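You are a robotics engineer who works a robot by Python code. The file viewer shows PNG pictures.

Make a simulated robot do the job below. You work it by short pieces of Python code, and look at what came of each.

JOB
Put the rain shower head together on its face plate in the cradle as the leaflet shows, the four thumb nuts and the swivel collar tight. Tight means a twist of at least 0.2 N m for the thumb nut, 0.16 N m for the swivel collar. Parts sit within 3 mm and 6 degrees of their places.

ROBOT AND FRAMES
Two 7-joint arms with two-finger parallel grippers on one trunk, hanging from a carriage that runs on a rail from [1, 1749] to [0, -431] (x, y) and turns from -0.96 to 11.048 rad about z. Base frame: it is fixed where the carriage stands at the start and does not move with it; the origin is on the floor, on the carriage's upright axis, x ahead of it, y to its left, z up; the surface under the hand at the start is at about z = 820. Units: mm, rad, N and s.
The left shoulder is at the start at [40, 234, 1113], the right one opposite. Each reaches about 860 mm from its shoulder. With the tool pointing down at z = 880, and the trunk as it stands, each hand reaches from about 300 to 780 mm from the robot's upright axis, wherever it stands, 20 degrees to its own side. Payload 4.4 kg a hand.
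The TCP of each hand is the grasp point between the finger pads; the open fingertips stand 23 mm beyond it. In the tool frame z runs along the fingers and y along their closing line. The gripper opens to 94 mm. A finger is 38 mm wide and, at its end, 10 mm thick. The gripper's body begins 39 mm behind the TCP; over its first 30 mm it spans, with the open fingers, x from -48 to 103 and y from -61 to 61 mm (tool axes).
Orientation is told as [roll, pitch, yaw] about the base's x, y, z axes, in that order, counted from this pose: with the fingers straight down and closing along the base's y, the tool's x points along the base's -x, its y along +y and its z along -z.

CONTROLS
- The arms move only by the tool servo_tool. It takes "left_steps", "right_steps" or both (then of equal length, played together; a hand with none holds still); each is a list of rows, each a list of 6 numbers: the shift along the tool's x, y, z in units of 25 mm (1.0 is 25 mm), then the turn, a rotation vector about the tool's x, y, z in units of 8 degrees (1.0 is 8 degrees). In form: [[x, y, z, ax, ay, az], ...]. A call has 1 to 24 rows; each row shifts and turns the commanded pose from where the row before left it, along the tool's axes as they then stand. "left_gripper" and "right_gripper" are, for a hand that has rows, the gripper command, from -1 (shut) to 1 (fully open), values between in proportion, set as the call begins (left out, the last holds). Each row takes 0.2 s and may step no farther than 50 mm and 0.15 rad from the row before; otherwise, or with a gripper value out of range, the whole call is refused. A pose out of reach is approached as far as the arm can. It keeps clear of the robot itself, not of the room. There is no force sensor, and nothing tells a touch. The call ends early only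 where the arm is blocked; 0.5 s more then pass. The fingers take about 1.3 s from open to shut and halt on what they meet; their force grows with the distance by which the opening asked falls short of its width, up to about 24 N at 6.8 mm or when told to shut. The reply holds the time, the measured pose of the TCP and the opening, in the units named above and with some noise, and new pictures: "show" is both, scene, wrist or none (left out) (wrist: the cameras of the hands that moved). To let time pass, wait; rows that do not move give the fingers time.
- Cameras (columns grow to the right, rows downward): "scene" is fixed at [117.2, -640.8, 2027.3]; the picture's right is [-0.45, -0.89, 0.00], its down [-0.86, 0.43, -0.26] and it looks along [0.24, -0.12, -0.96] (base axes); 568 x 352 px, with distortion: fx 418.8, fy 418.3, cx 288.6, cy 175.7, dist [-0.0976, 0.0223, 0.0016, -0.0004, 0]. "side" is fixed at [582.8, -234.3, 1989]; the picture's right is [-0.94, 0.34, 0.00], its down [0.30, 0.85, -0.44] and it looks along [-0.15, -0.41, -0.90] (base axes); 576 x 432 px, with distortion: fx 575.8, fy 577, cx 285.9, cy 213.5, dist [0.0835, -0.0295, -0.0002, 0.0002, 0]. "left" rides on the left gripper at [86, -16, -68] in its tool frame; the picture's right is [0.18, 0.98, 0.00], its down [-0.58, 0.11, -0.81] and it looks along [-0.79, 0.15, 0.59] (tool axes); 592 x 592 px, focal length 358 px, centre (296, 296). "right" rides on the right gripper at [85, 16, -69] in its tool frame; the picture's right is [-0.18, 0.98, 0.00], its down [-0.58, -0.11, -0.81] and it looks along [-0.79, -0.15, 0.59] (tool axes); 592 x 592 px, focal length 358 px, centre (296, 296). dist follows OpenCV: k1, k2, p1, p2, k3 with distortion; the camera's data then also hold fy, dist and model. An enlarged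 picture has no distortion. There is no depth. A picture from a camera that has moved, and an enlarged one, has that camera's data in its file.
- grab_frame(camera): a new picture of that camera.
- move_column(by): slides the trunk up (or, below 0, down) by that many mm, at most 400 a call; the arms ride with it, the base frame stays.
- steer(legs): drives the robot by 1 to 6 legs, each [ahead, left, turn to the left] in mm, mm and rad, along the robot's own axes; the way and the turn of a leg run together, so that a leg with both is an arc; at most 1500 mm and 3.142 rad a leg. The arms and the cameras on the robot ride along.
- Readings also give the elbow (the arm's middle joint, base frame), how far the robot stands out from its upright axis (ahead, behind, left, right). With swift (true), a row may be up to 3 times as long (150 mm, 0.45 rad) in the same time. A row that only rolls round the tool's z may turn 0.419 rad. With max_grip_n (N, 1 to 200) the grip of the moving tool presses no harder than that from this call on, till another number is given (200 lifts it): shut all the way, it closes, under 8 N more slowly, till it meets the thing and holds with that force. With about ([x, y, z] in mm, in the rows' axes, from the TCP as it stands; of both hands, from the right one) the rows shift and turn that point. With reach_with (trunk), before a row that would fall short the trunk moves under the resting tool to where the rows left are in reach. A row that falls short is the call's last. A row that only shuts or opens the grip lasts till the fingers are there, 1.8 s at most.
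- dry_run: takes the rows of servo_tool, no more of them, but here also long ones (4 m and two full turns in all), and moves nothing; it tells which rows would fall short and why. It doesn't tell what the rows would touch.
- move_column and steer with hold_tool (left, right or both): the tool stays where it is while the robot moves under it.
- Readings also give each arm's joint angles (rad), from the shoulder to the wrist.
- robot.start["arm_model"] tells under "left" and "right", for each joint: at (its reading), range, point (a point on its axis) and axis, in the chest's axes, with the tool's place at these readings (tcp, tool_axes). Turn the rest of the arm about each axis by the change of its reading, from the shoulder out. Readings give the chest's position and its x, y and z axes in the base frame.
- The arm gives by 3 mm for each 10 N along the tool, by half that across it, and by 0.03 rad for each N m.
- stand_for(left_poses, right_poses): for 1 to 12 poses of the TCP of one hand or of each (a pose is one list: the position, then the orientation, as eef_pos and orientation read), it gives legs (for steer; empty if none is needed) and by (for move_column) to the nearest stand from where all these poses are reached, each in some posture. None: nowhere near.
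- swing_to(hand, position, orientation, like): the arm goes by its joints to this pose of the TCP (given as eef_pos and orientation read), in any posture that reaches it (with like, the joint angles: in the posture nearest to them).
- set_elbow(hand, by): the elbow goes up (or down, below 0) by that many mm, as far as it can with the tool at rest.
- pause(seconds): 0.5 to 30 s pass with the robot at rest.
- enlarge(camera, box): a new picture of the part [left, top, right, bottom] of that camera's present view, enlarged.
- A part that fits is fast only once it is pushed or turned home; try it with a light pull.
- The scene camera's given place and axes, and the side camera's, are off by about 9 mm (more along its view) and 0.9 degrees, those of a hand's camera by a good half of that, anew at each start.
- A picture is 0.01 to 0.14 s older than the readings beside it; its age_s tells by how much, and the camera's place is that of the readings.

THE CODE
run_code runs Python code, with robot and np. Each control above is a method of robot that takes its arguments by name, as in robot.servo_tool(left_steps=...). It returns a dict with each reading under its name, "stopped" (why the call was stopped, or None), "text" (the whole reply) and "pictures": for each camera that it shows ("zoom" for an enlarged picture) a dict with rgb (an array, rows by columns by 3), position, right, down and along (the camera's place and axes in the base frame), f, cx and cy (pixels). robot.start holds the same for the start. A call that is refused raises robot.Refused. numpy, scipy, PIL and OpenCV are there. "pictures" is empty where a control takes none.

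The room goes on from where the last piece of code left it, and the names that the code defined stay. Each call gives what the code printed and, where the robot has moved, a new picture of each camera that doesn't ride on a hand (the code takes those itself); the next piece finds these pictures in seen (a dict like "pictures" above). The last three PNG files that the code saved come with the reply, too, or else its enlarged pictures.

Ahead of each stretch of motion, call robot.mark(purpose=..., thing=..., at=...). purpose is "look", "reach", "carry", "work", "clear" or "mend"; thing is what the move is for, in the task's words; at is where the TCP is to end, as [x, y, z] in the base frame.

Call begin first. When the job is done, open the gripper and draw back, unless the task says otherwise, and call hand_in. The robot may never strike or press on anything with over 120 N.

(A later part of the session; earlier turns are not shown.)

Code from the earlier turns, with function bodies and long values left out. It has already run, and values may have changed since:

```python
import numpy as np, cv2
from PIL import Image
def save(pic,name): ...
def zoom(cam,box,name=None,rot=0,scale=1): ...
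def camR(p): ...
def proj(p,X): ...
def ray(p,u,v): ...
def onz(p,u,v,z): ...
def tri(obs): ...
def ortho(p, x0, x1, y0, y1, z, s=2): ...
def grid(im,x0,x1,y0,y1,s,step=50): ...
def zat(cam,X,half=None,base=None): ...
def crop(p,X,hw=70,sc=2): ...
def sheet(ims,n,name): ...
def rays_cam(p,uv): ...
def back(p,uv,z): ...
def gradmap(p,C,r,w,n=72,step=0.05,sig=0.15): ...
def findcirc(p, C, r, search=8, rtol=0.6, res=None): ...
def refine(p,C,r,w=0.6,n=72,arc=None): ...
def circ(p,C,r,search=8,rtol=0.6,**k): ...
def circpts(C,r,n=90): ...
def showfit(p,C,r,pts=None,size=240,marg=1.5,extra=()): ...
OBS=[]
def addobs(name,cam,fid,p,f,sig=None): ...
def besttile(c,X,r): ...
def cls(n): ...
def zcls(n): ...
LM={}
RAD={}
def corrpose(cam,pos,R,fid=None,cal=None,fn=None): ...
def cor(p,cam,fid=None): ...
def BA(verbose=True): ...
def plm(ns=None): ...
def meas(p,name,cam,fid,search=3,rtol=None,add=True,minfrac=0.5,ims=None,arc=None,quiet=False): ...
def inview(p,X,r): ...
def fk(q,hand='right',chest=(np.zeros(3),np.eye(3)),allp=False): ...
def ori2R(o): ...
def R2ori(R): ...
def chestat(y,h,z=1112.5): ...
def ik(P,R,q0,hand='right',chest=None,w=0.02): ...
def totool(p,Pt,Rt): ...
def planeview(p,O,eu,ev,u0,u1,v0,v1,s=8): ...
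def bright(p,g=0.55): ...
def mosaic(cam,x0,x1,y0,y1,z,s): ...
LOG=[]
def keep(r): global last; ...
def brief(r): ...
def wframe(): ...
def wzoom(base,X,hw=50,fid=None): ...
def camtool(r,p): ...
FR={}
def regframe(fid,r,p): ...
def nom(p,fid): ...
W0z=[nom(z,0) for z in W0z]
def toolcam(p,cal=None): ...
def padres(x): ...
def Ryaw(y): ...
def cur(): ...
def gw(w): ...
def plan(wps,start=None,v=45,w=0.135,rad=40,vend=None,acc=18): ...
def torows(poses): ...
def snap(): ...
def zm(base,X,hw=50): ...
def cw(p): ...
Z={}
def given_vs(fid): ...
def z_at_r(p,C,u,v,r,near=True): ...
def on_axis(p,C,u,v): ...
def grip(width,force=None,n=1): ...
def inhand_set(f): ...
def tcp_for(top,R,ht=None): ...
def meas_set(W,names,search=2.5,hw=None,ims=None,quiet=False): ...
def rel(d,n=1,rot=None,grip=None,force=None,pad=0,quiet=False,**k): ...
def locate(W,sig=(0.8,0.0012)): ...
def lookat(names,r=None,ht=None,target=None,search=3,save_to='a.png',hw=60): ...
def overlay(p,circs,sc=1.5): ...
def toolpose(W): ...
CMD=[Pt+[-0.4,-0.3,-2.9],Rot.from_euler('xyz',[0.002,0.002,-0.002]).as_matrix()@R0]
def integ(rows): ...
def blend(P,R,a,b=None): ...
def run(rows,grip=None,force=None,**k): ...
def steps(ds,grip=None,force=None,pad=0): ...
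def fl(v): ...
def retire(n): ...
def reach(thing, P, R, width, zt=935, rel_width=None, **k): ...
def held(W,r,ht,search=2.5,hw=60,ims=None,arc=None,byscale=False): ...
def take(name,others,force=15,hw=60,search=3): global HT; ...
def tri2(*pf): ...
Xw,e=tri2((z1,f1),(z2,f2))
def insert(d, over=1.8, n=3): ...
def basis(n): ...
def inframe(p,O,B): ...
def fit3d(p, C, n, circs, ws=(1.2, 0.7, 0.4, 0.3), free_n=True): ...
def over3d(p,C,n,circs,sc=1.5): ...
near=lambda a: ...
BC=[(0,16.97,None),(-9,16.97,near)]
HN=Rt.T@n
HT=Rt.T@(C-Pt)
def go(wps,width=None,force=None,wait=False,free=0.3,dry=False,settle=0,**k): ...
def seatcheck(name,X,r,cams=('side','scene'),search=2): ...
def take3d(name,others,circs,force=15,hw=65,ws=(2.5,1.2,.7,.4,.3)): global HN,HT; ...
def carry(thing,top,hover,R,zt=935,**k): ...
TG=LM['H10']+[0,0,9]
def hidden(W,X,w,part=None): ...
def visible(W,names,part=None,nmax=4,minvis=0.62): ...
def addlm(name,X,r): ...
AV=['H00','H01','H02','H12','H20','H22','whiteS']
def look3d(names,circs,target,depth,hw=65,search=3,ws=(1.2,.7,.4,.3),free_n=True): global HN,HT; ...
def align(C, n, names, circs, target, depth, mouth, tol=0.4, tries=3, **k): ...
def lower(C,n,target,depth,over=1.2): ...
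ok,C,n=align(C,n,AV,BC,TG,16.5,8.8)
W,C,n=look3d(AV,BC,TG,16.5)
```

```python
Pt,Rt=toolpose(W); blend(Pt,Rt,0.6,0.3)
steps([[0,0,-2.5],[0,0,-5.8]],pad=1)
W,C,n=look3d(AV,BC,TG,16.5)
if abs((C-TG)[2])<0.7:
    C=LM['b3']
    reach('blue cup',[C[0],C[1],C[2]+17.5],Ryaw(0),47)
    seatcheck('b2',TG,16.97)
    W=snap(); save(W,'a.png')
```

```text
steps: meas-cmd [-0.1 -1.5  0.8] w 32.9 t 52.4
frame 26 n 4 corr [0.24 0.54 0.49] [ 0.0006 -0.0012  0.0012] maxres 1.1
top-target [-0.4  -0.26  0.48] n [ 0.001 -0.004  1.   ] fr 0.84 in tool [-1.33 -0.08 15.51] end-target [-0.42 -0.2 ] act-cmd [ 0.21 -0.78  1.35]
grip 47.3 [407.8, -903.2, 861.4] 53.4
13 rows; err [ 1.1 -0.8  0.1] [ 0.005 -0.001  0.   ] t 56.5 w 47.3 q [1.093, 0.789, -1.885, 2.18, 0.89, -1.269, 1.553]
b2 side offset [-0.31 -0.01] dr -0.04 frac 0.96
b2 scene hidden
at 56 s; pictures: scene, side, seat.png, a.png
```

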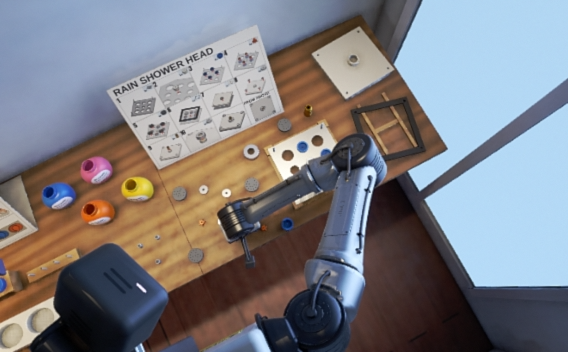

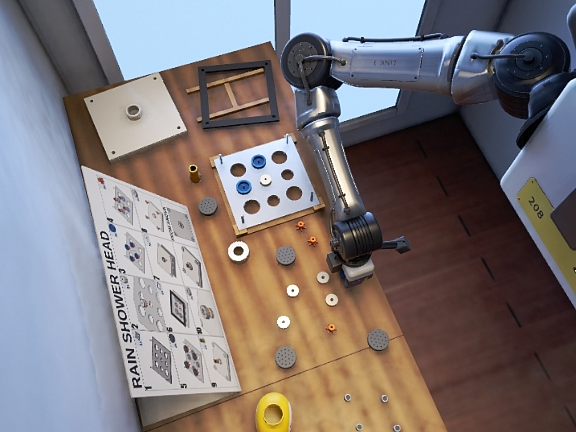

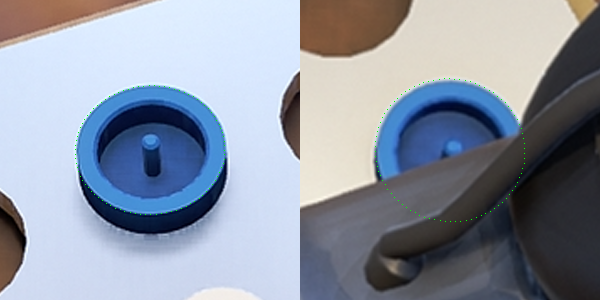

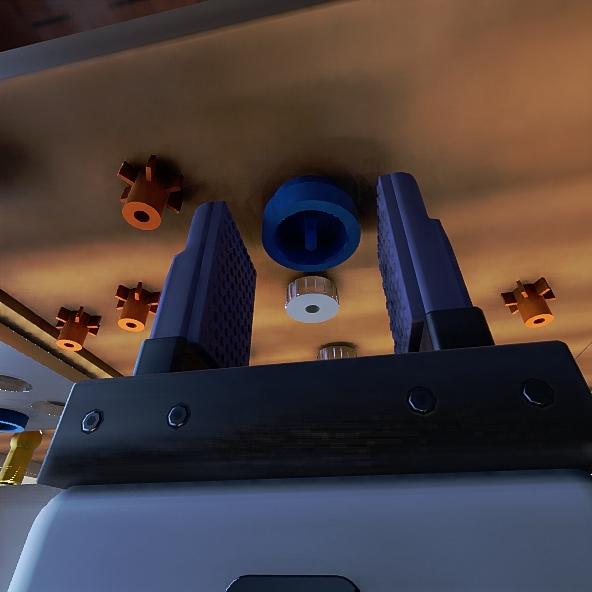

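```python
def place(names,circs,target,depth,enter,clear=0.5,probe=2.0,over=1.0,**k):
    # enter: height of the top over its target at which the end meets the opening
    W,C,n=look3d(names,circs,target,depth,**k); blend(*toolpose(W),0.6,0.3)
    err=lambda: (target-(C-depth*n))[:2]
    for i in range(3):
        e=err(); h=C[2]-target[2]
        if (np.linalg.norm(e)<clear+0.15*i and h<enter+3.5): break
        dz=min(enter+1.2-h,0.) if h>enter+0.5 else enter+1.0-h
        steps([[e[0],e[1],dz*0.5],[e[0],e[1],dz]] if dz<-2 else [[e[0],e[1],dz]],pad=2)
        W,C,n=look3d(names,circs,target,depth,**k); blend(*toolpose(W),0.5,0.3)
    e=err()*0.7; dz=enter-probe-(C[2]-target[2])
    steps([[e[0],e[1],dz*0.3],[e[0],e[1],dz]],pad=1); aim=enter-probe
    W,C,n=look3d(names,circs,target,depth,**k)
    for i in range(3):
        if C[2]-target[2]<enter-0.9: break
        e=err(); e=e+0.4*e/np.linalg.norm(e); print('on the rim, shift',e.round(2))
        steps([[e[0],e[1],-0.3]],pad=2); aim-=0.3
        W,C,n=look3d(names,circs,target,depth,**k)
    else:
        if C[2]-target[2]>=enter-0.9: return False,W,C,n
    e=err()*0.5; dz=-(0.5*(C[2]-target[2])+0.5*aim)-over
    steps([[e[0],e[1],dz*0.5],[e[0],e[1],dz]],pad=1)
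    W,C,n=look3d(names,circs,target,depth,**k)
    return abs(C[2]-target[2])<1.0,W,C,n
take3d('b3',['o2','n4','o1'],BC,force=20)
TG=LM['H12']+[0,0,9]; AV.remove('H12')
carry('blue cup',TG,7.5+3.5,Ryaw(0))
ok,W,C,n=place(AV,BC,TG,16.5,7.5); print(ok)
```

```text
grip 33.2 [319.0, -589.1, 857.7] 57.5
frame 28 n 3 corr [-0.47  0.19  0.53] [-0.0001 -0.0002  0.0001] maxres 1.2
shift [ 0.06 -0.43  0.06] n [0.003 0.001 1.   ] fr 0.88 in tool [ 0.83 -0.07 17.97] act-cmd [ 0.53 -0.2   0.51]
14 rows; err [-0.2  0.8 -1.5] [ 0.005 -0.001  0.   ] t 60.4 w 33.2 q [1.239, 1.173, -1.869, 1.887, 1.223, -1.045, 0.826]
frame 29 n 4 corr [-0.46 -0.56  0.45] [-0.0016 -0.0016 -0.0003] maxres 1.4
top-target [-0.46  0.14 10.08] n [0.002 0.003 1.   ] fr 0.9 in tool [ 0.79 -0.07 18.03] end-target [-0.49  0.1 ] act-cmd [-0.49 -0.15 -0.42]
steps: meas-cmd [ 0.4  0.2 -0.2] w 33.2 t 61.2
frame 30 n 4 corr [ 0.09 -0.65 -0.07] [-0.0013 -0.0014 -0.0002] maxres 1.1
top-target [ 0.65 -0.4   5.57] n [0.002 0.002 1.   ] fr 0.89 in tool [ 0.81 -0.07 18.01] end-target [ 0.61 -0.44] act-cmd [ 0.6  -0.55 -0.12]
steps: meas-cmd [ 0.7 -0.8  1.2] w 33.2 t 62.0
frame 31 n 4 corr [-0.3  -0.09 -0.52] [ 0.0004 -0.0009 -0.0003] maxres 0.8
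top-target [ 0.22 -0.49 -0.03] n [ 0.003 -0.     1.   ] fr 0.87 in tool [ 0.82 -0.06 17.99] end-target [ 0.17 -0.49] act-cmd [ 0.49 -0.91  0.8 ]
True
at 62 s; pictures: scene, side, g.png, a.png
```

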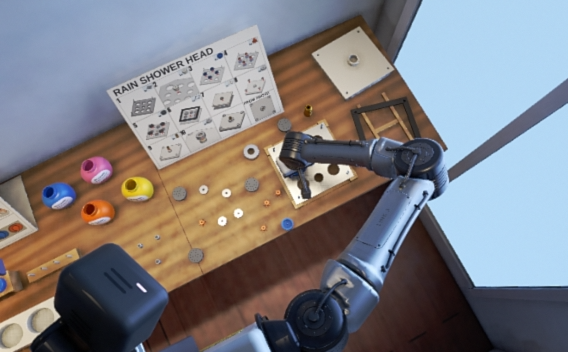

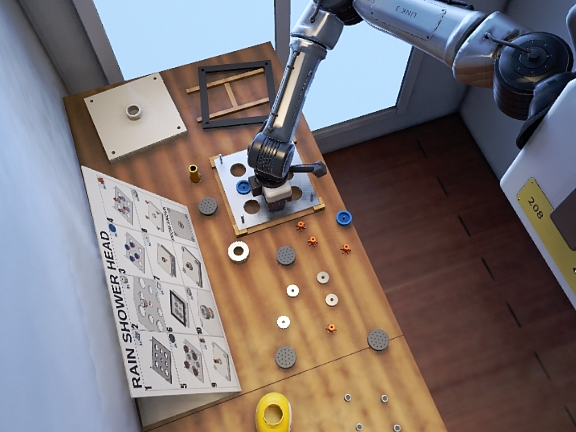

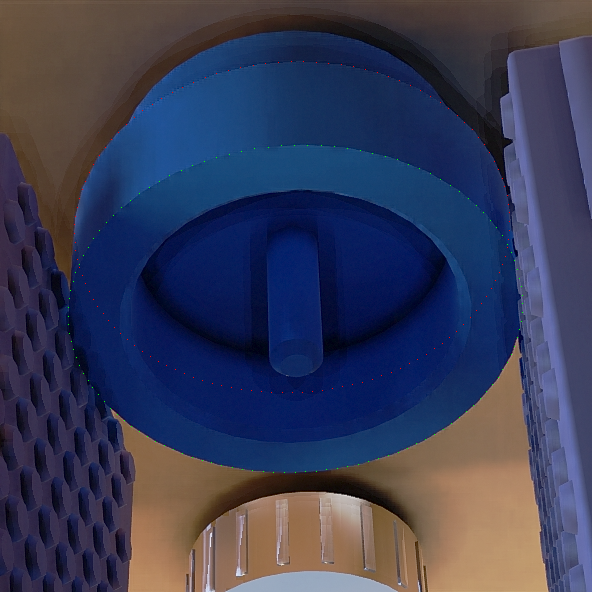

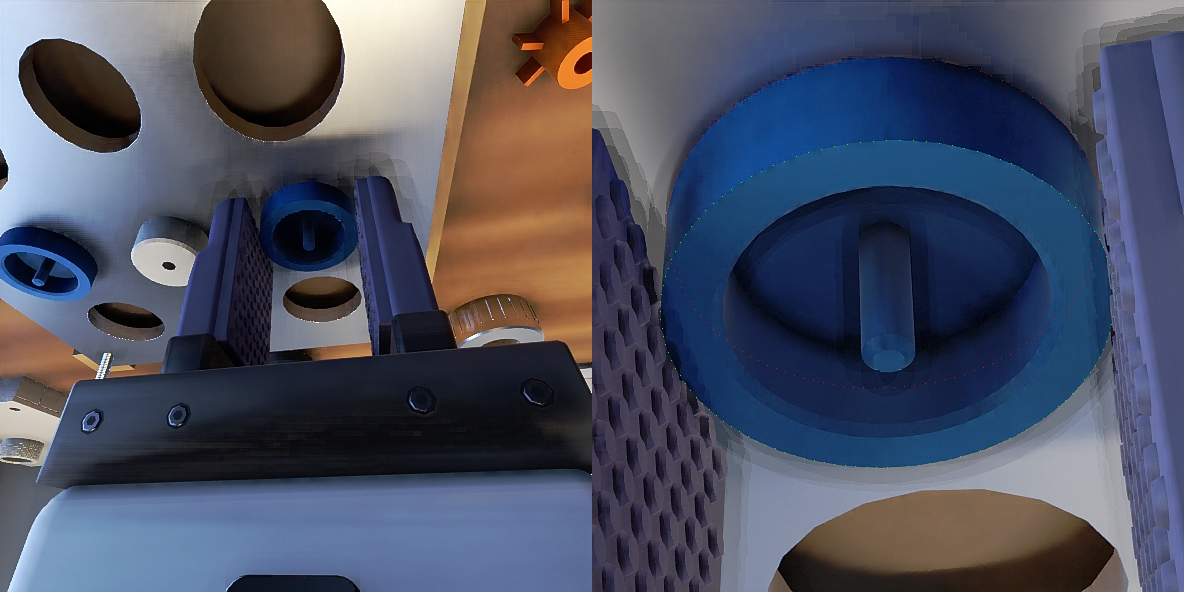

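```python
C=LM['b4']; P0=CMD[0]
go([([P0[0],P0[1],930],Ryaw(0)),([C[0],C[1],930],Ryaw(0)),([C[0],C[1],858],Ryaw(0))],dry=True)
reach('blue cup',[C[0],C[1],C[2]+17.5],Ryaw(0),47,zt=930)
seatcheck('b3',TG,16.97,cams=('side',))
take3d('b4',['o3','o4','o2'],BC,force=20)
TG=LM['H01']+[0,0,9]; AV.remove('H01')
carry('blue cup',TG,7.5+3.5,Ryaw(0),zt=930)
ok,W,C,n=place(AV,BC,TG,16.5,7.5); print(ok)
```

```text
9 every row is in reach
grip 46.9 [410.4, -799.2, 865.8] 63.0
9 rows; err [ 0.7 -2.7 -0.4] [-0.003 -0.001 -0.   ] t 65.3 w 46.9 q [1.07, 1.152, -1.95, 2.269, 0.812, -1.124, 1.339]
b3 side offset [ 0.04 -0.14] dr -0.03 frac 0.96
grip 33.0 [277.9, -709.7, 857.7] 66.3
frame 32 n 2 corr [-0.16  0.34  0.04] [ 0.     -0.      0.0002] maxres 0.5
shift [ 0.14 -2.44  0.03] n [0.001 0.004 1.   ] fr 0.91 in tool [ 0.17 -0.08 17.49] act-cmd [ 0.07 -1.51  0.15]
12 rows; err [-0.7 -0.3 -0.3] [-0.003 -0.001 -0.   ] t 68.8 w 33.0 q [1.248, 1.349, -1.934, 1.969, 1.192, -0.99, 0.747]
frame 33 n 2 corr [-0.82  0.95 -0.23] [0.0002 0.0002 0.0002] maxres 1.2
top-target [-1.47  0.63 10.38] n [0.    0.004 1.   ] fr 0.88 in tool [ 0.12 -0.08 17.57] end-target [-1.47  0.56] act-cmd [-1.33  0.77 -0.45]
steps: meas-cmd [0.  1.4 1.2] w 33.0 t 69.5
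frame 34 n 2 corr [-0.11  0.08 -1.22] [ 0.0001  0.0003 -0.0001] maxres 1.5
top-target [0.39 1.22 8.82] n [0.001 0.004 1.   ] fr 0.89 in tool [ 0.16 -0.08 17.53] end-target [0.38 1.16] act-cmd [-0.1   1.46 -0.1 ]
steps: meas-cmd [ 0.8  0.9 -0.1] w 33.0 t 70.2
frame 35 n 2 corr [-0.9   0.03  0.07] [ 0.      0.0001 -0.0001] maxres 1.1
top-target [-0.09  0.27  8.74] n [0.001 0.004 1.   ] fr 0.86 in tool [ 0.16 -0.07 17.52] end-target [-0.1  0.2] act-cmd [-0.15  0.94 -0.01]
steps: meas-cmd [-2.   0.5  1.3] w 33.0 t 70.9
frame 36 n 2 corr [ 1.4  -0.71 -0.44] [ 0.      0.     -0.0003] maxres 1.8
top-target [-0.58 -0.59  6.34] n [0.001 0.004 1.   ] fr 0.89 in tool [ 0.17 -0.07 17.52] end-target [-0.59 -0.65] act-cmd [-0.64 -0.25  0.83]
steps: meas-cmd [ 0.4 -0.3  1.5] w 33.0 t 71.6
frame 37 n 2 corr [-0.04 -0.03 -0.22] [ 0.      0.0001 -0.0001] maxres 0.9
top-target [ 0.64 -0.35 -0.08] n [0.001 0.001 1.   ] fr 0.87 in tool [ 0.2  -0.08 17.46] end-target [ 0.61 -0.38] act-cmd [ 0.32 -0.37  1.27]
True
at 72 s; pictures: scene, side, seat.png, g.png, a.png
```

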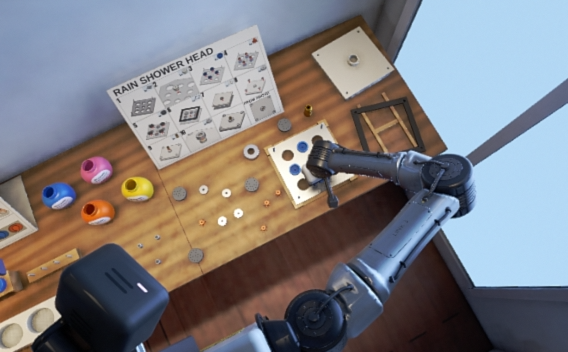

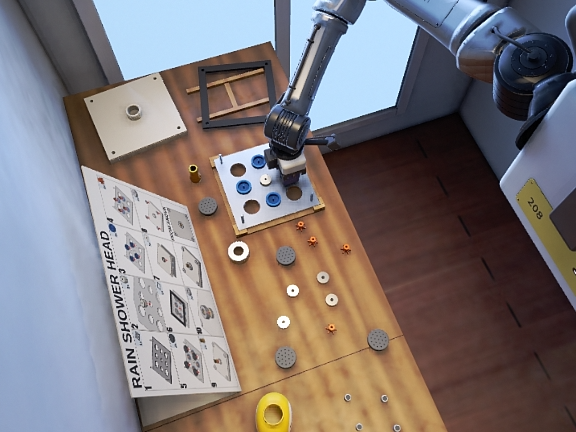

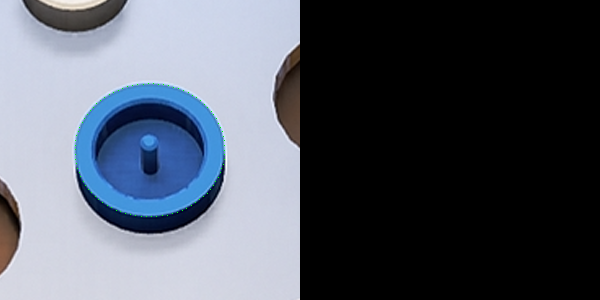

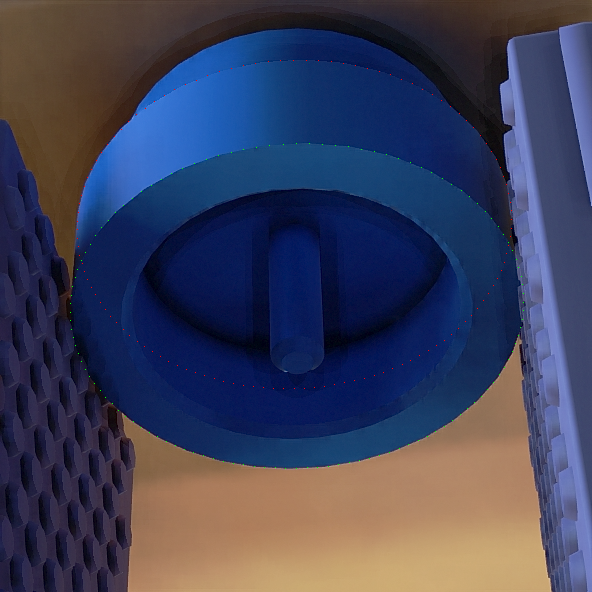

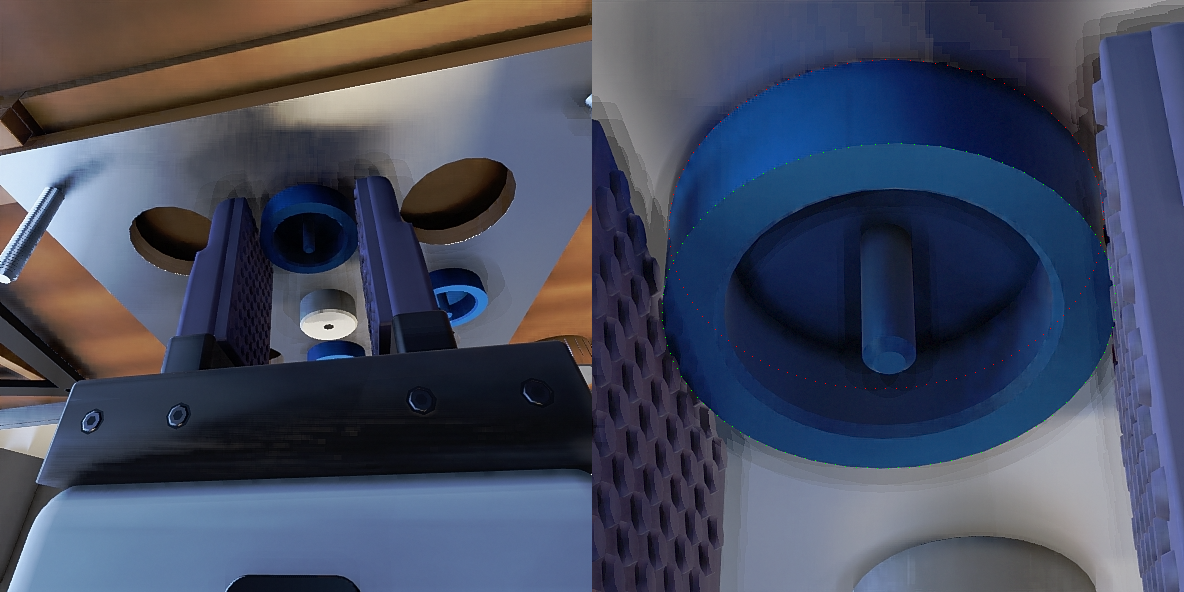

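```python
C=LM['o1']; print(C)
reach('orange rotor',[C[0],C[1],C[2]+23-4.0],Ryaw(0),26,zt=930,rel_width=44,settle=2)
CUP={'c1':'H21','c2':'H10','c3':'H12','c4':'H01'}
for c,h in CUP.items():
    addlm(c,LM[h]+[0,0,9.0],16.97)
    for cam in('side','scene'):
        meas(zat(cam,LM[c]),c,cam,0,search=1.5,minfrac=0.8)
W=snap(); z=zm(W,LM['o1']-[0,0,6],50); meas(z,'o1','right',W['fid']); meas_set(W,visible(W,['n3','n1','n2','g1'])); locate(W)
print(toolpose(W)[0]-LM['o1']); sheet([W['rgb'],z['rgb']],2,'a.png')
```

```text
[ 393.3295 -490.5334  838.286 ]
grip 44.1 [357.9, -850.5, 864.1] 72.4
16 rows; err [ 0.3 -0.3 -0.7] [ 0.    -0.002  0.001] t 75.7 w 26.6 q [1.148, 0.483, -1.829, 1.88, 1.052, -1.279, 1.524]
c1 side 0 d [ 0.36 -0.28] dr -0.03 frac 0.96
c1 scene 0 d [-0.09 -1.37] dr 0.53 frac 0.22
c2 side 0 d [-0.24 -0.04] dr -0.04 frac 0.97
c2 scene 0 d [-0.5  -0.24] dr -0.21 frac 0.47
c3 side 0 d [ 0.02 -0.17] dr -0.03 frac 0.97
c3 scene 0 d [-0.89 -1.  ] dr 0.82 frac 0.24
c4 side 0 d [ 1.79 -2.  ] dr 0.75 frac 0.29
c4 scene 0 d [-1.3  -0.17] dr -0.52 frac 0.29
o1 right 38 d [0.45 0.41] dr 0.01 frac 0.92
n3 right 38 d [ 0.33 -0.09] dr 0.06 frac 0.94
n2 right 38 d [ 0.86 -0.28] dr 0.03 frac 0.97
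frame 38 n 3 corr [ 0.19 -0.4  -0.67] [ 0.0002 -0.0001 -0.0009] maxres 1.0
[ 0.4555 -0.7302 17.6565]
at 76 s; pictures: scene, side, a.png
```

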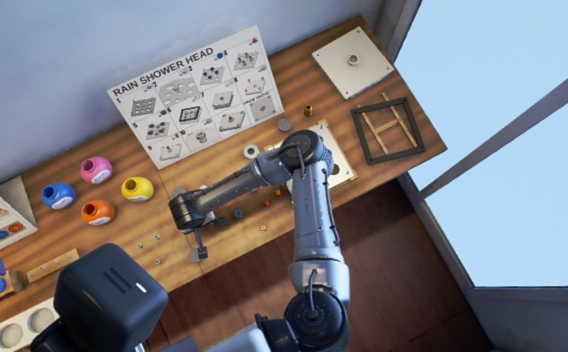

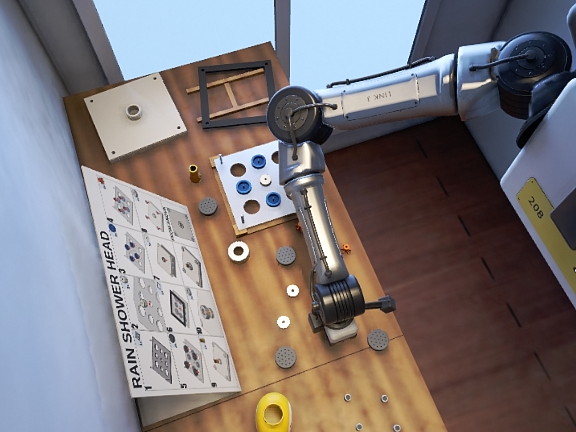

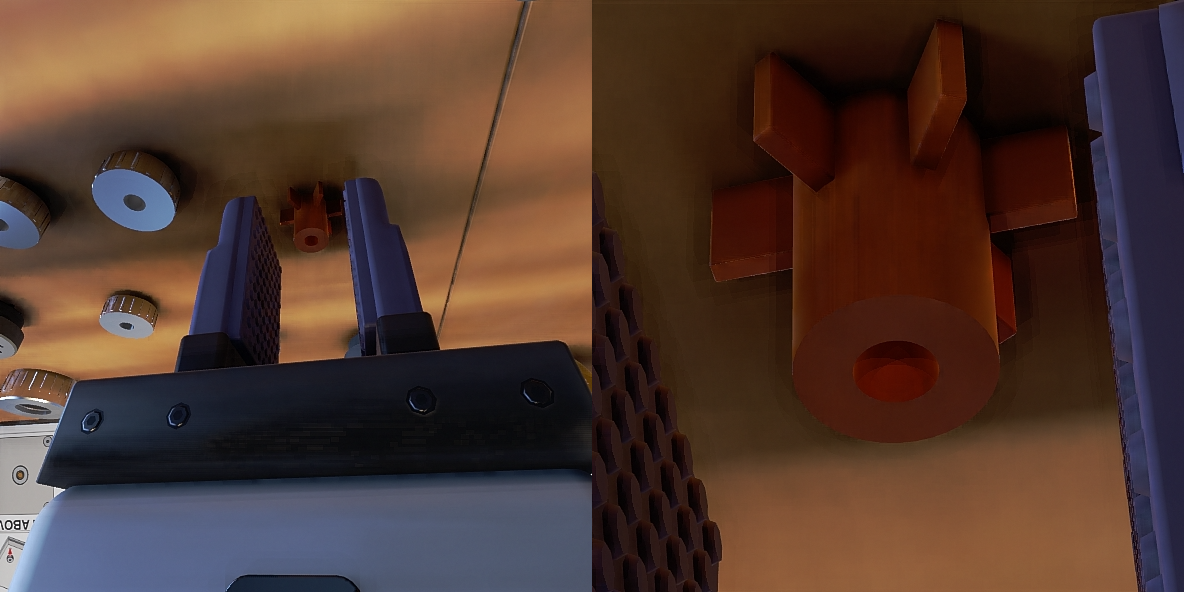

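```python
for c in ('c1','c2','c3'):
    o=[o for o in OBS if o['name']==c and o['cam']=='side'][0]; pos,R=corrpose('side',o['pos'],o['R']); d=R@o['d']; LM[c]=pos+d*(LM[c][2]-pos[2])/d[2]
LM['c4']=LM['H01']+[0.6,-0.35,9]
def takeP(name,others,r=None,force=15,hw=50,search=2.5):
    global HT,HN
    grip(None,force); W=snap(); r=r or RAD[cls(name)]
    meas_set(W,visible(W,others),quiet=True,search=3.5); locate(W)
    Pt,Rt=toolpose(W); t=Rt.T@(LM[name]-Pt); t[1]=0
    Ch,HT,z,Pt,Rt=held(W,r,t,search=search,hw=hw); HN=Rt.T@[0,0,1.]
    print('shift',(Ch-LM[name]).round(2),'act-cmd',(Pt-CMD[0]).round(2)); retire(name); blend(Pt,Rt,0.6,0.3)
    Image.fromarray(overlay(cw(z),[(Ch,r)],1)).save('g.png'); return W
def lookP(names,r,target,depth,hw=50,search=3,rr=None):
    global HT
    W=snap(); rr=rr or r; part=([HT[0]-rr,-rr,HT[2]-1],[HT[0]+rr,rr,HT[2]+depth])
    meas_set(W,visible(W,names,part),search=search,quiet=True); locate(W)
    C,ht,z,Pt,Rt=held(W,r,HT,search=1.5,hw=hw); n=Rt@HN
    print('top-target',(C-target).round(2),'act-cmd',(Pt-CMD[0]).round(2))
    zz=cw(zm(W,C-depth*0.8*n,hw))
    sheet([W['rgb'],overlay(zz,[(C,r),(C-depth*n,r)],1)],2,'a.png')
    return W,C,n
takeP('o1',['n2','n3','n4','n1'])
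TG=LM['c1']+[0,0,5.5]
carry('orange rotor',TG,13+4,Ryaw(0),zt=930)
AV=['H00','H02','H20','H22','whiteS','c2','c3']
W,C,n=lookP(AV,6.03,TG,14.5,rr=11)
```

```text
grip 11.3 [393.4, -490.9, 856.5] 77.1
frame 39 n 2 corr [ 0.14 -0.12 -0.38] [ 0.0002  0.0003 -0.001 ] maxres 0.8
held [ 393.34 -491.26  838.29] in tool [ 0.2  -0.17 17.81] by scale [-0.54 -0.27 18.56] dr -0.051 frac 0.67
shift [ 0.01 -0.73 -0.  ] act-cmd [ 0.1  -0.48 -0.98]
16 rows; err [-0.3  1.8  2.9] [ 0.    -0.002  0.001] t 80.4 w 11.3 q [1.257, 1.157, -1.794, 1.674, 1.372, -1.077, 0.579]
frame 40 n 4 corr [ 0.55 -1.   -1.17] [-0.0003 -0.0003 -0.0005] maxres 2.0
held [ 461.69 -850.5   871.65] in tool [ 0.21 -0.13 17.81] by scale [-0.59 -0.24 18.63] dr -0.055 frac 0.68
top-target [ 0.31  0.75 18.76] act-cmd [0.37 0.18 0.89]
at 80 s; pictures: scene, side, g.png, a.png
```

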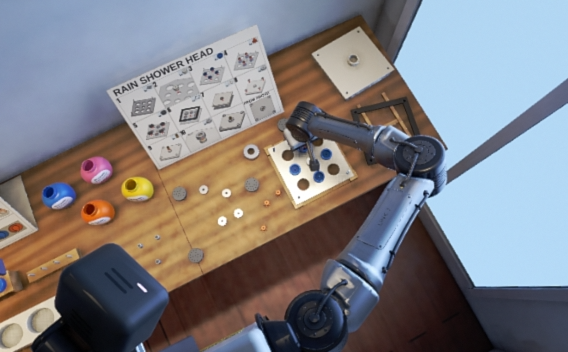

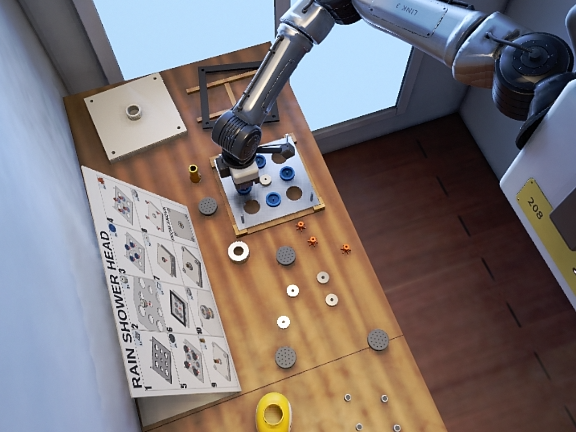

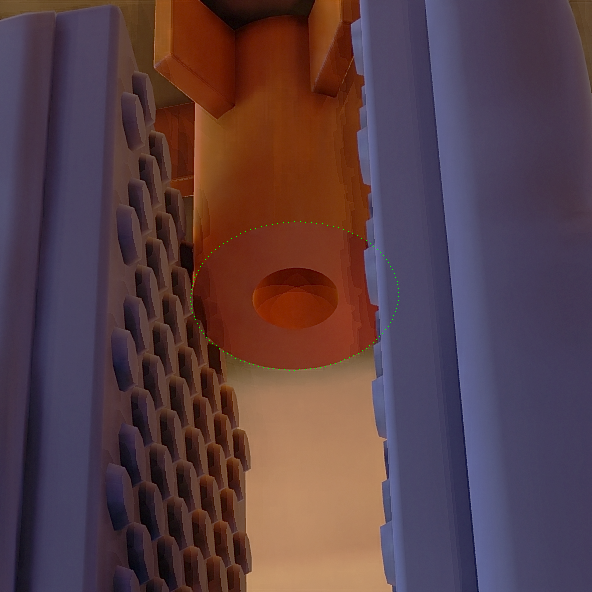

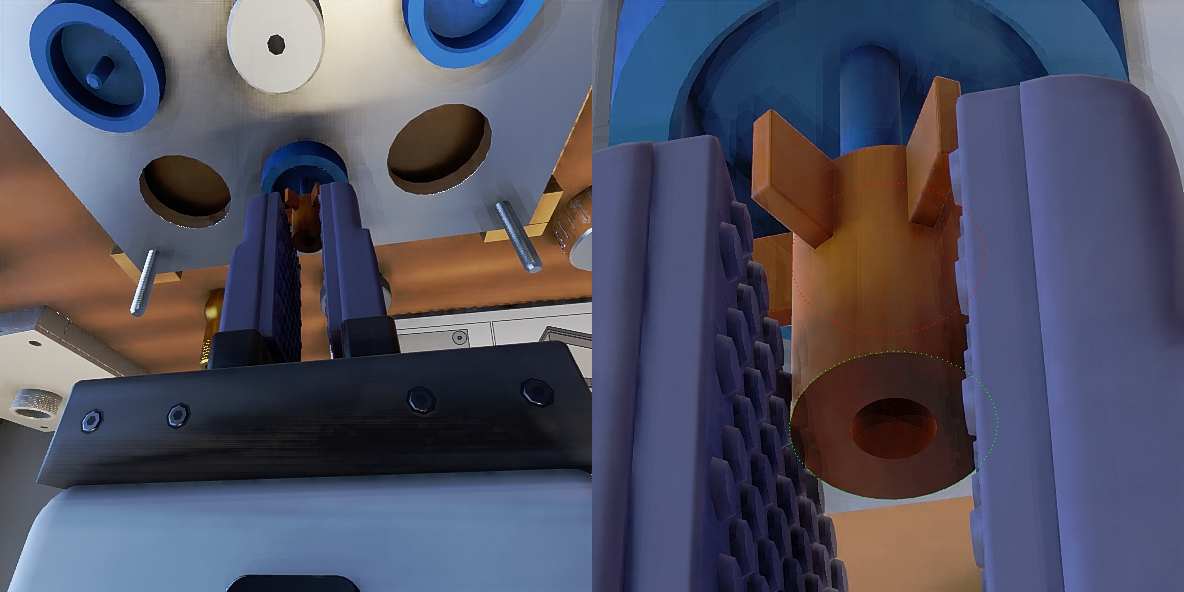

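```python
zz=cw(zm(W,C-14.5*0.8*n,50))
print('rotor bottom',C[2]-z_at_r(zz,C,870-592,146,6.03),'vane top at hub',C[2]-z_at_r(zz,C,820-592,247,6.03),'vane bottom at hub',C[2]-z_at_r(zz,C,835-592,160,6.03))
print('pin base',z_at_r(zz,LM['c1'],870-592,45,2.0)-LM['H21'][2])
z2=cw(zm(W,LM['c2'],75)); X=LM['c2']
a=overlay(z2,[(X,16.97),(X+[0,0,4],1.1),(X-[0,0,9],12.3),(X-[0,0,9],17)],1.4)
# the nut, the collar and the table
p=cw(Z['collar']) if 'fid' in Z['collar'] else None
sheet([a],1,'a.png')
W0n=cw(W0z[0]); print('nut height',LM['n4'][2]-z_at_r(W0n,LM['n4'],370,139,12.6), proj(W0n,LM['n4']))
```

```text
rotor bottom 18.10887898365843 vane top at hub 10.8055449100641 vane bottom at hub 17.899462109196293
pin base -0.1838337121779432
nut height 12.142963978257853 [359.4855 216.2202]
at 80 s; pictures: a.png
```

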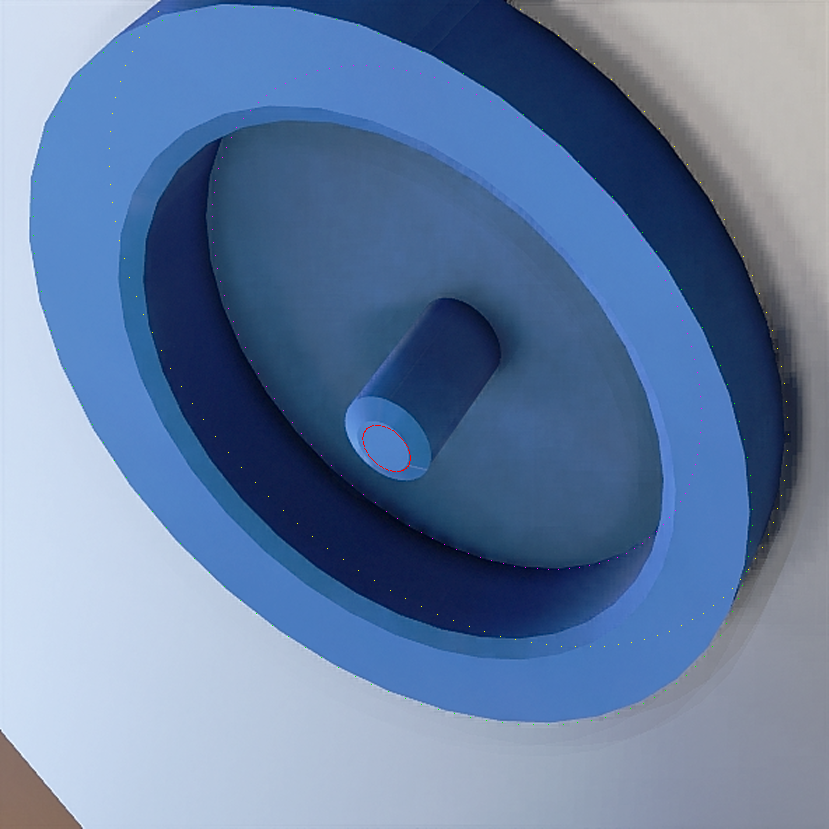

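```python
def place(look,target,depth,enter,clear=0.5,probe=2.0,over=1.0,first=None):
    W,C,n=first or look(); blend(*toolpose(W),0.6,0.3)
    err=lambda: (target-(C-depth*n))[:2]
    for i in range(3):
        e=err(); h=C[2]-target[2]
        if (np.linalg.norm(e)<clear+0.15*i and h<enter+3.5): break
        dz=min(enter+1.2-h,0.) if h>enter+0.5 else enter+1.0-h
        steps([[e[0],e[1],dz*0.5],[e[0],e[1],dz]] if dz<-2 else [[e[0],e[1],dz]],pad=2)
        W,C,n=look(); blend(*toolpose(W),0.5,0.3)
    e=err()*0.7; dz=enter-probe-(C[2]-target[2])
    steps([[e[0],e[1],dz*0.3],[e[0],e[1],dz]],pad=1); aim=enter-probe
    W,C,n=look()
    for i in range(3):
        if C[2]-target[2]<enter-probe+1.2: break
        e=err(); e=e+0.4*e/np.linalg.norm(e); print('held up, shift',e.round(2))
        steps([[e[0],e[1],-0.3]],pad=2); aim-=0.3
        W,C,n=look()
    else:
        if C[2]-target[2]>=enter-probe+1.2: return False,W,C,n
    e=err()*0.5; dz=-(0.5*(C[2]-target[2])+0.5*aim)-over
    steps([[e[0],e[1],dz*t] for t in ((0.5,1) if dz>-8 else (0.25,0.65,1))],pad=1)
    W,C,n=look()
    return abs(C[2]-target[2])<1.0,W,C,n
TG=LM['c1']+[0,0,9]
ok,W,C,n=place(lambda: lookP(AV,6.03,TG,18,rr=11),TG,18,13,clear=0.6,probe=2.5,first=(W,C,n)); print(ok)
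```

```text
steps: meas-cmd [ 0.4 -1.  -0.4] w 11.3 t 81.1
frame 41 n 4 corr [-0.49  0.59  0.44] [-0.0001 -0.0004 -0.0005] maxres 1.9
held [ 461.16 -851.79  870.26] in tool [ 0.21 -0.13 17.81] by scale [-0.57 -0.23 18.6 ] dr -0.053 frac 0.71
top-target [-0.22 -0.54 13.87] act-cmd [-0.06 -0.49  0.03]
steps: meas-cmd [0.9 0.7 0.8] w 11.3 t 81.8
frame 42 n 4 corr [-0.59 -0.14 -0.4 ] [-0.0001 -0.0005 -0.0005] maxres 1.8
held [ 461.63 -850.63  867.34] in tool [ 0.21 -0.14 17.81] by scale [-0.68 -0.27 18.72] dr -0.061 frac 0.68
top-target [ 0.25  0.61 10.94] act-cmd [0.33 0.55 0.46]
steps: meas-cmd [ 0.3 -1.8  2.3] w 11.3 t 82.8
frame 43 n 4 corr [ 0.18  1.21 -1.2 ] [ 0.0002 -0.0003 -0.0007] maxres 1.8
held [ 462.21 -853.13  856.31] in tool [-0.26 -1.2  17.81] by scale [-1.24 -1.35 18.79] dr -0.066 frac 0.39
top-target [ 0.83 -1.89 -0.08] act-cmd [ 0.51 -0.6   1.16]
True
at 83 s; pictures: scene, side, a.png
```

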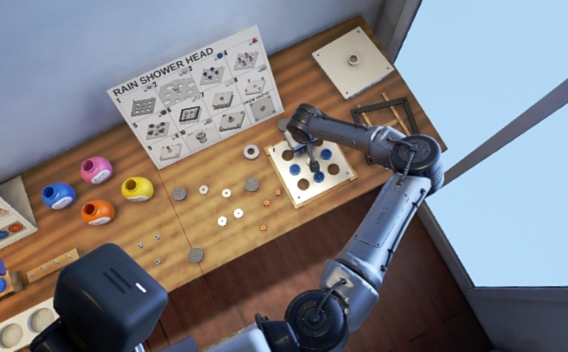

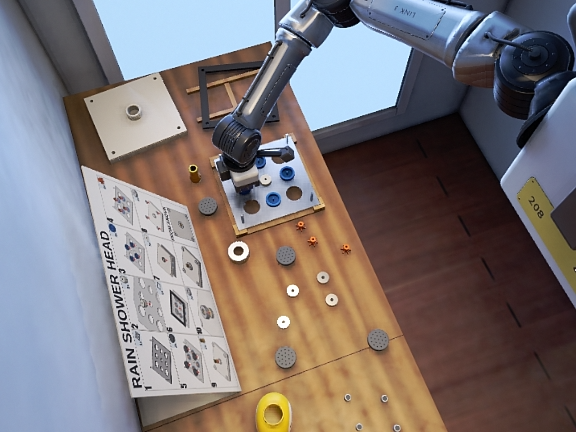

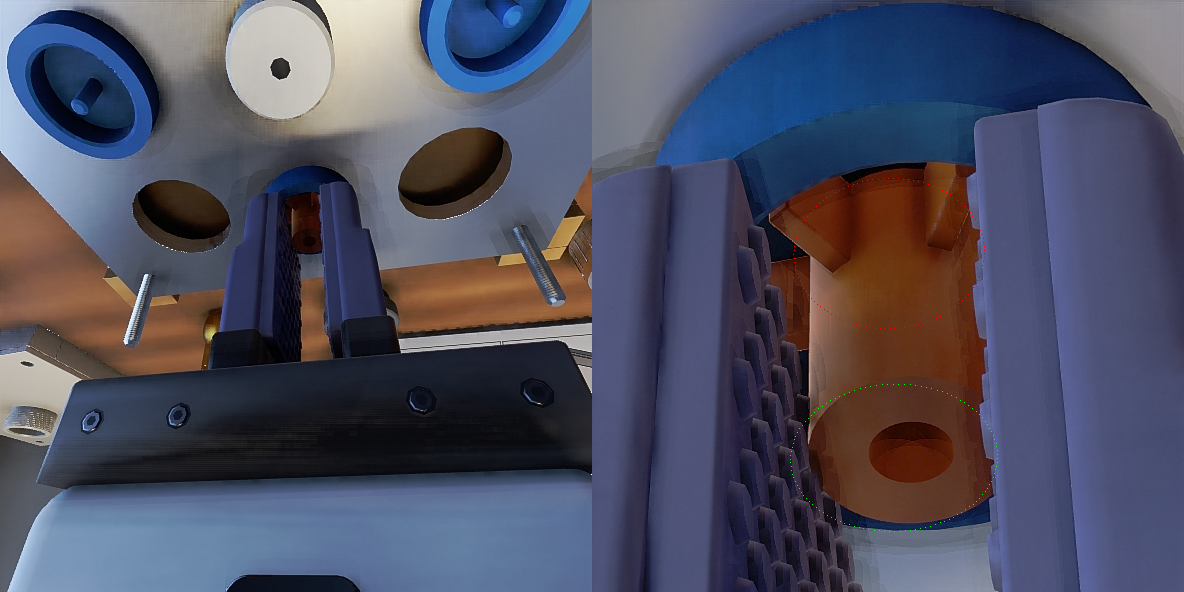

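```python
Ch,ht,z,Pt,Rt=held(W,2.48,HT,search=1.5,hw=50); print(Ch-TG,ht-HT)
assert abs((Ch-TG)[2])<0.8 and np.linalg.norm(ht-HT)<0.6
C=LM['o2']
reach('orange rotor',[C[0],C[1],C[2]+23-6],Ryaw(0),24,zt=925)
seatcheck('o1',TG,6.03,cams=('side',))
takeP('o2',['o3','o4','n4','n3'],r=2.48)
TG=LM['c2']+[0,0,9]; AV=['H00','H02','H20','H22','whiteS','c3']
carry('orange rotor',TG,13+3.5,Ryaw(0),zt=925)
L=lambda: lookP(AV,2.48,TG,18,rr=11)
W,C,n=L()
```

```text
held [ 461.76 -852.04  856.31] in tool [ 0.18 -0.11 17.81] by scale [ 0.06 -0.13 17.94] dr -0.004 frac 1.0
[ 0.3766 -0.7972 -0.077 ] [-0.0152  0.0603  0.    ]
grip 24.3 [461.5, -853.1, 875.3] 83.5
11 rows; err [-0.6 -1.   0. ] [0.001 0.001 0.001] t 86.2 w 24.3 q [1.054, 0.951, -1.89, 2.234, 0.841, -1.223, 1.466]
o1 side offset [ 0.39 -0.5 ] dr -0.01 frac 0.97
grip 10.9 [298.2, -642.5, 855.3] 87.7
frame 44 n 2 corr [0.5  0.11 0.17] [ 0.0002 -0.0002 -0.0004] maxres 0.9
held [ 298.79 -642.43  838.28] in tool [-0.1  -0.05 17.2 ] by scale [-0.08 -0.04 17.17] dr 0.001 frac 1.0
shift [ 0.16 -1.06 -0.  ] act-cmd [ 0.27 -0.73  0.19]
14 rows; err [-0.9  0.1  2.2] [-0.005  0.002  0.   ] t 90.6 w 10.8 q [1.187, 1.319, -1.768, 1.742, 1.351, -1.035, 0.494]
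frame 45 n 3 corr [ 0.03  0.88 -0.49] [ 0.0005 -0.0002 -0.0002] maxres 1.1
held [ 407.96 -902.02  874.62] in tool [-0.05 -0.04 17.2 ] by scale [ 0.19 -0.01 16.96] dr 0.007 frac 1.0
top-target [-0.92  0.95 18.23] act-cmd [-0.58  0.99  1.07]
at 91 s; pictures: scene, side, seat.png, g.png, a.png
```

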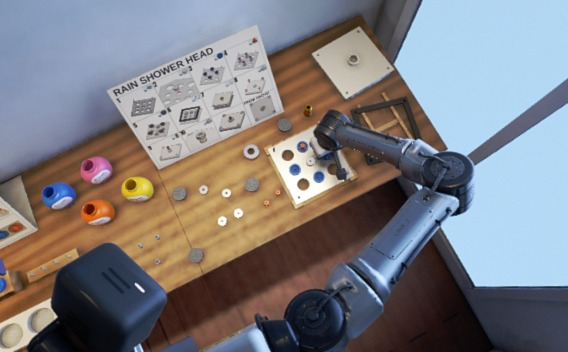

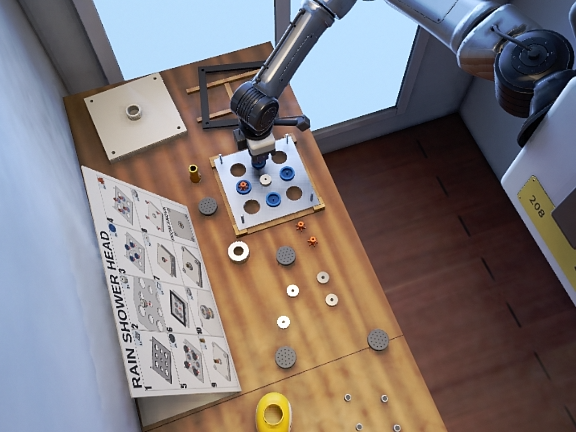

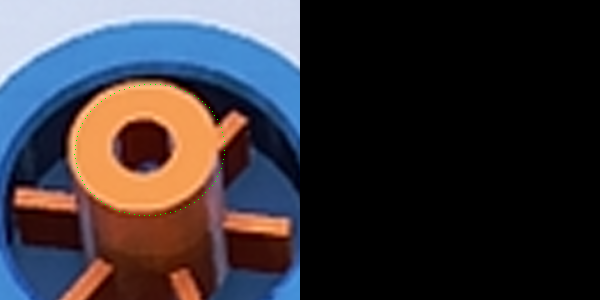

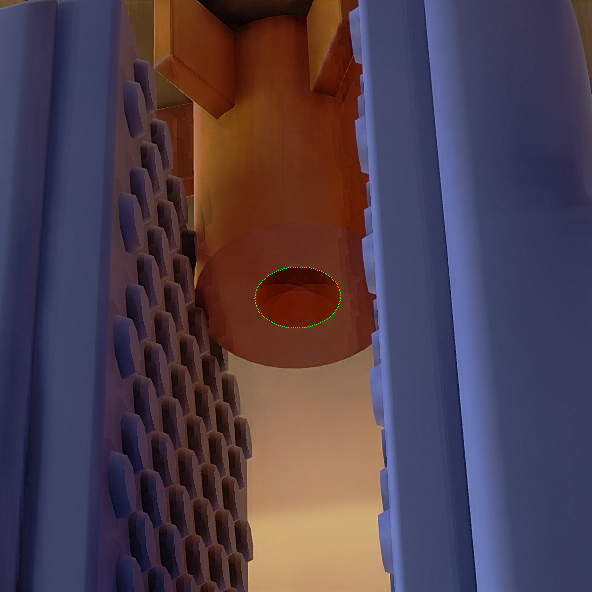

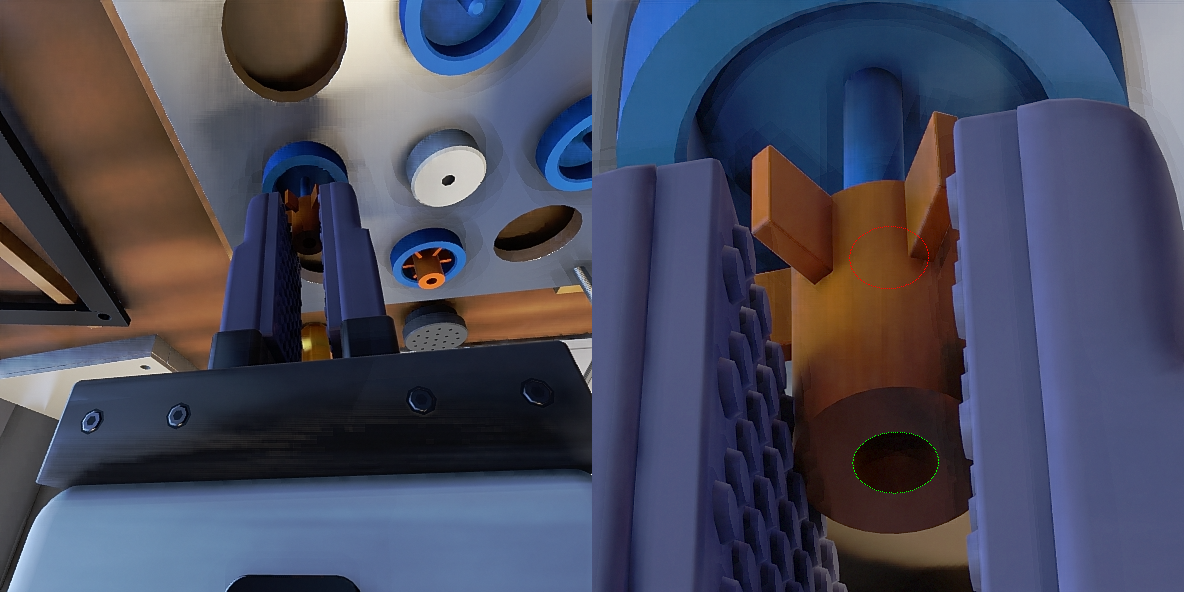

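```python
f=meas(zm(W,LM['c4'],75),'c4','right',W['fid'],add=False)
if f['frac']>0.5: LM['c4']=f['C']
ok,W,C,n=place(L,TG,18,13,clear=0.6,probe=2.5,first=(W,C,n)); print(ok)
assert ok
C=LM['o3']
reach('orange rotor',[C[0],C[1],C[2]+23-6],Ryaw(0),24,zt=925)
seatcheck('o2',TG,6.03,cams=('side',))
takeP('o3',['o4','n4','n3','n2','collar'],r=2.48)
TG=LM['c3']+[0,0,9]; AV=['H00','H02','H20','H22','whiteS','c4']
carry('orange rotor',TG,13+3,Ryaw(0),zt=925)
W,C,n=L()
```

```text
c4 right 45 d [-0.03  0.03] dr -0.01 frac 0.49
steps: meas-cmd [-0.3 -0.3 -0.9] w 10.8 t 91.5
frame 46 n 3 corr [ 0.16  0.47 -0.  ] [ 0.0002 -0.0001 -0.0001] maxres 0.8
held [ 408.98 -903.01  869.31] in tool [-0.05 -0.04 17.2 ] by scale [ 0.07 -0.02 17.07] dr 0.003 frac 1.0
top-target [ 0.1  -0.04 12.92] act-cmd [-0.14  0.22 -0.86]
steps: meas-cmd [ 0.2  1.5 -0.3] w 10.8 t 92.3
frame 47 n 3 corr [ 0.11 -0.71  0.48] [-0.     -0.0003 -0.0002] maxres 0.9
held [ 409.33 -902.32  867.5 ] in tool [-0.05 -0.04 17.2 ] by scale [ 0.09 -0.02 17.06] dr 0.004 frac 1.0
top-target [ 0.45  0.65 11.11] act-cmd [0.34 0.72 0.18]
steps: meas-cmd [-0.9  0.1  1.3] w 11.1 t 93.3
frame 48 n 3 corr [ 0.75  0.52 -0.47] [ 0.     -0.0001 -0.0005] maxres 0.9
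held [ 408.77 -902.74  856.34] in tool [-0.16 -0.07 17.2 ] by scale [-1.11 -0.2  18.14] dr -0.027 frac 1.0
top-target [-0.11  0.23 -0.05] act-cmd [-0.13  0.62  0.82]
True
grip 23.6 [407.8, -903.2, 874.0] 94.3
10 rows; err [ 1.  -0.1 -1.1] [ 0.003  0.001 -0.   ] t 96.8 w 23.6 q [1.051, 0.997, -1.784, 2.058, 0.976, -1.161, 1.22]
o2 side offset [-0.5   0.24] dr -0.01 frac 0.97
grip 10.7 [360.7, -682.1, 854.2] 98.8
frame 49 n 2 corr [-0.51  0.3   1.06] [ 0.0001 -0.0001  0.0001] maxres 1.3
held [ 359.71 -681.79  838.29] in tool [ 0.47 -0.06 16.98] by scale [ 0.62 -0.04 16.83] dr 0.004 frac 1.0
shift [0.02 0.19 0.  ] act-cmd [0.2  0.23 0.3 ]
11 rows; err [ 0.9 -1.  -1.6] [-0.    -0.     0.002] t 102.0 w 10.7 q [1.157, 1.196, -1.73, 1.901, 1.223, -1.117, 0.798]
frame 50 n 4 corr [ 0.85 -0.35  1.14] [-0.0007 -0.0006 -0.0011] maxres 1.4
held [ 410.91 -800.66  872.02] in tool [ 0.48 -0.05 16.98] by scale [ 0.61 -0.03 16.85] dr 0.004 frac 1.0
top-target [ 1.77 -1.46 15.63] act-cmd [ 1.5  -1.17  0.1 ]
at 102 s; pictures: scene, side, seat.png, g.png, a.png
```

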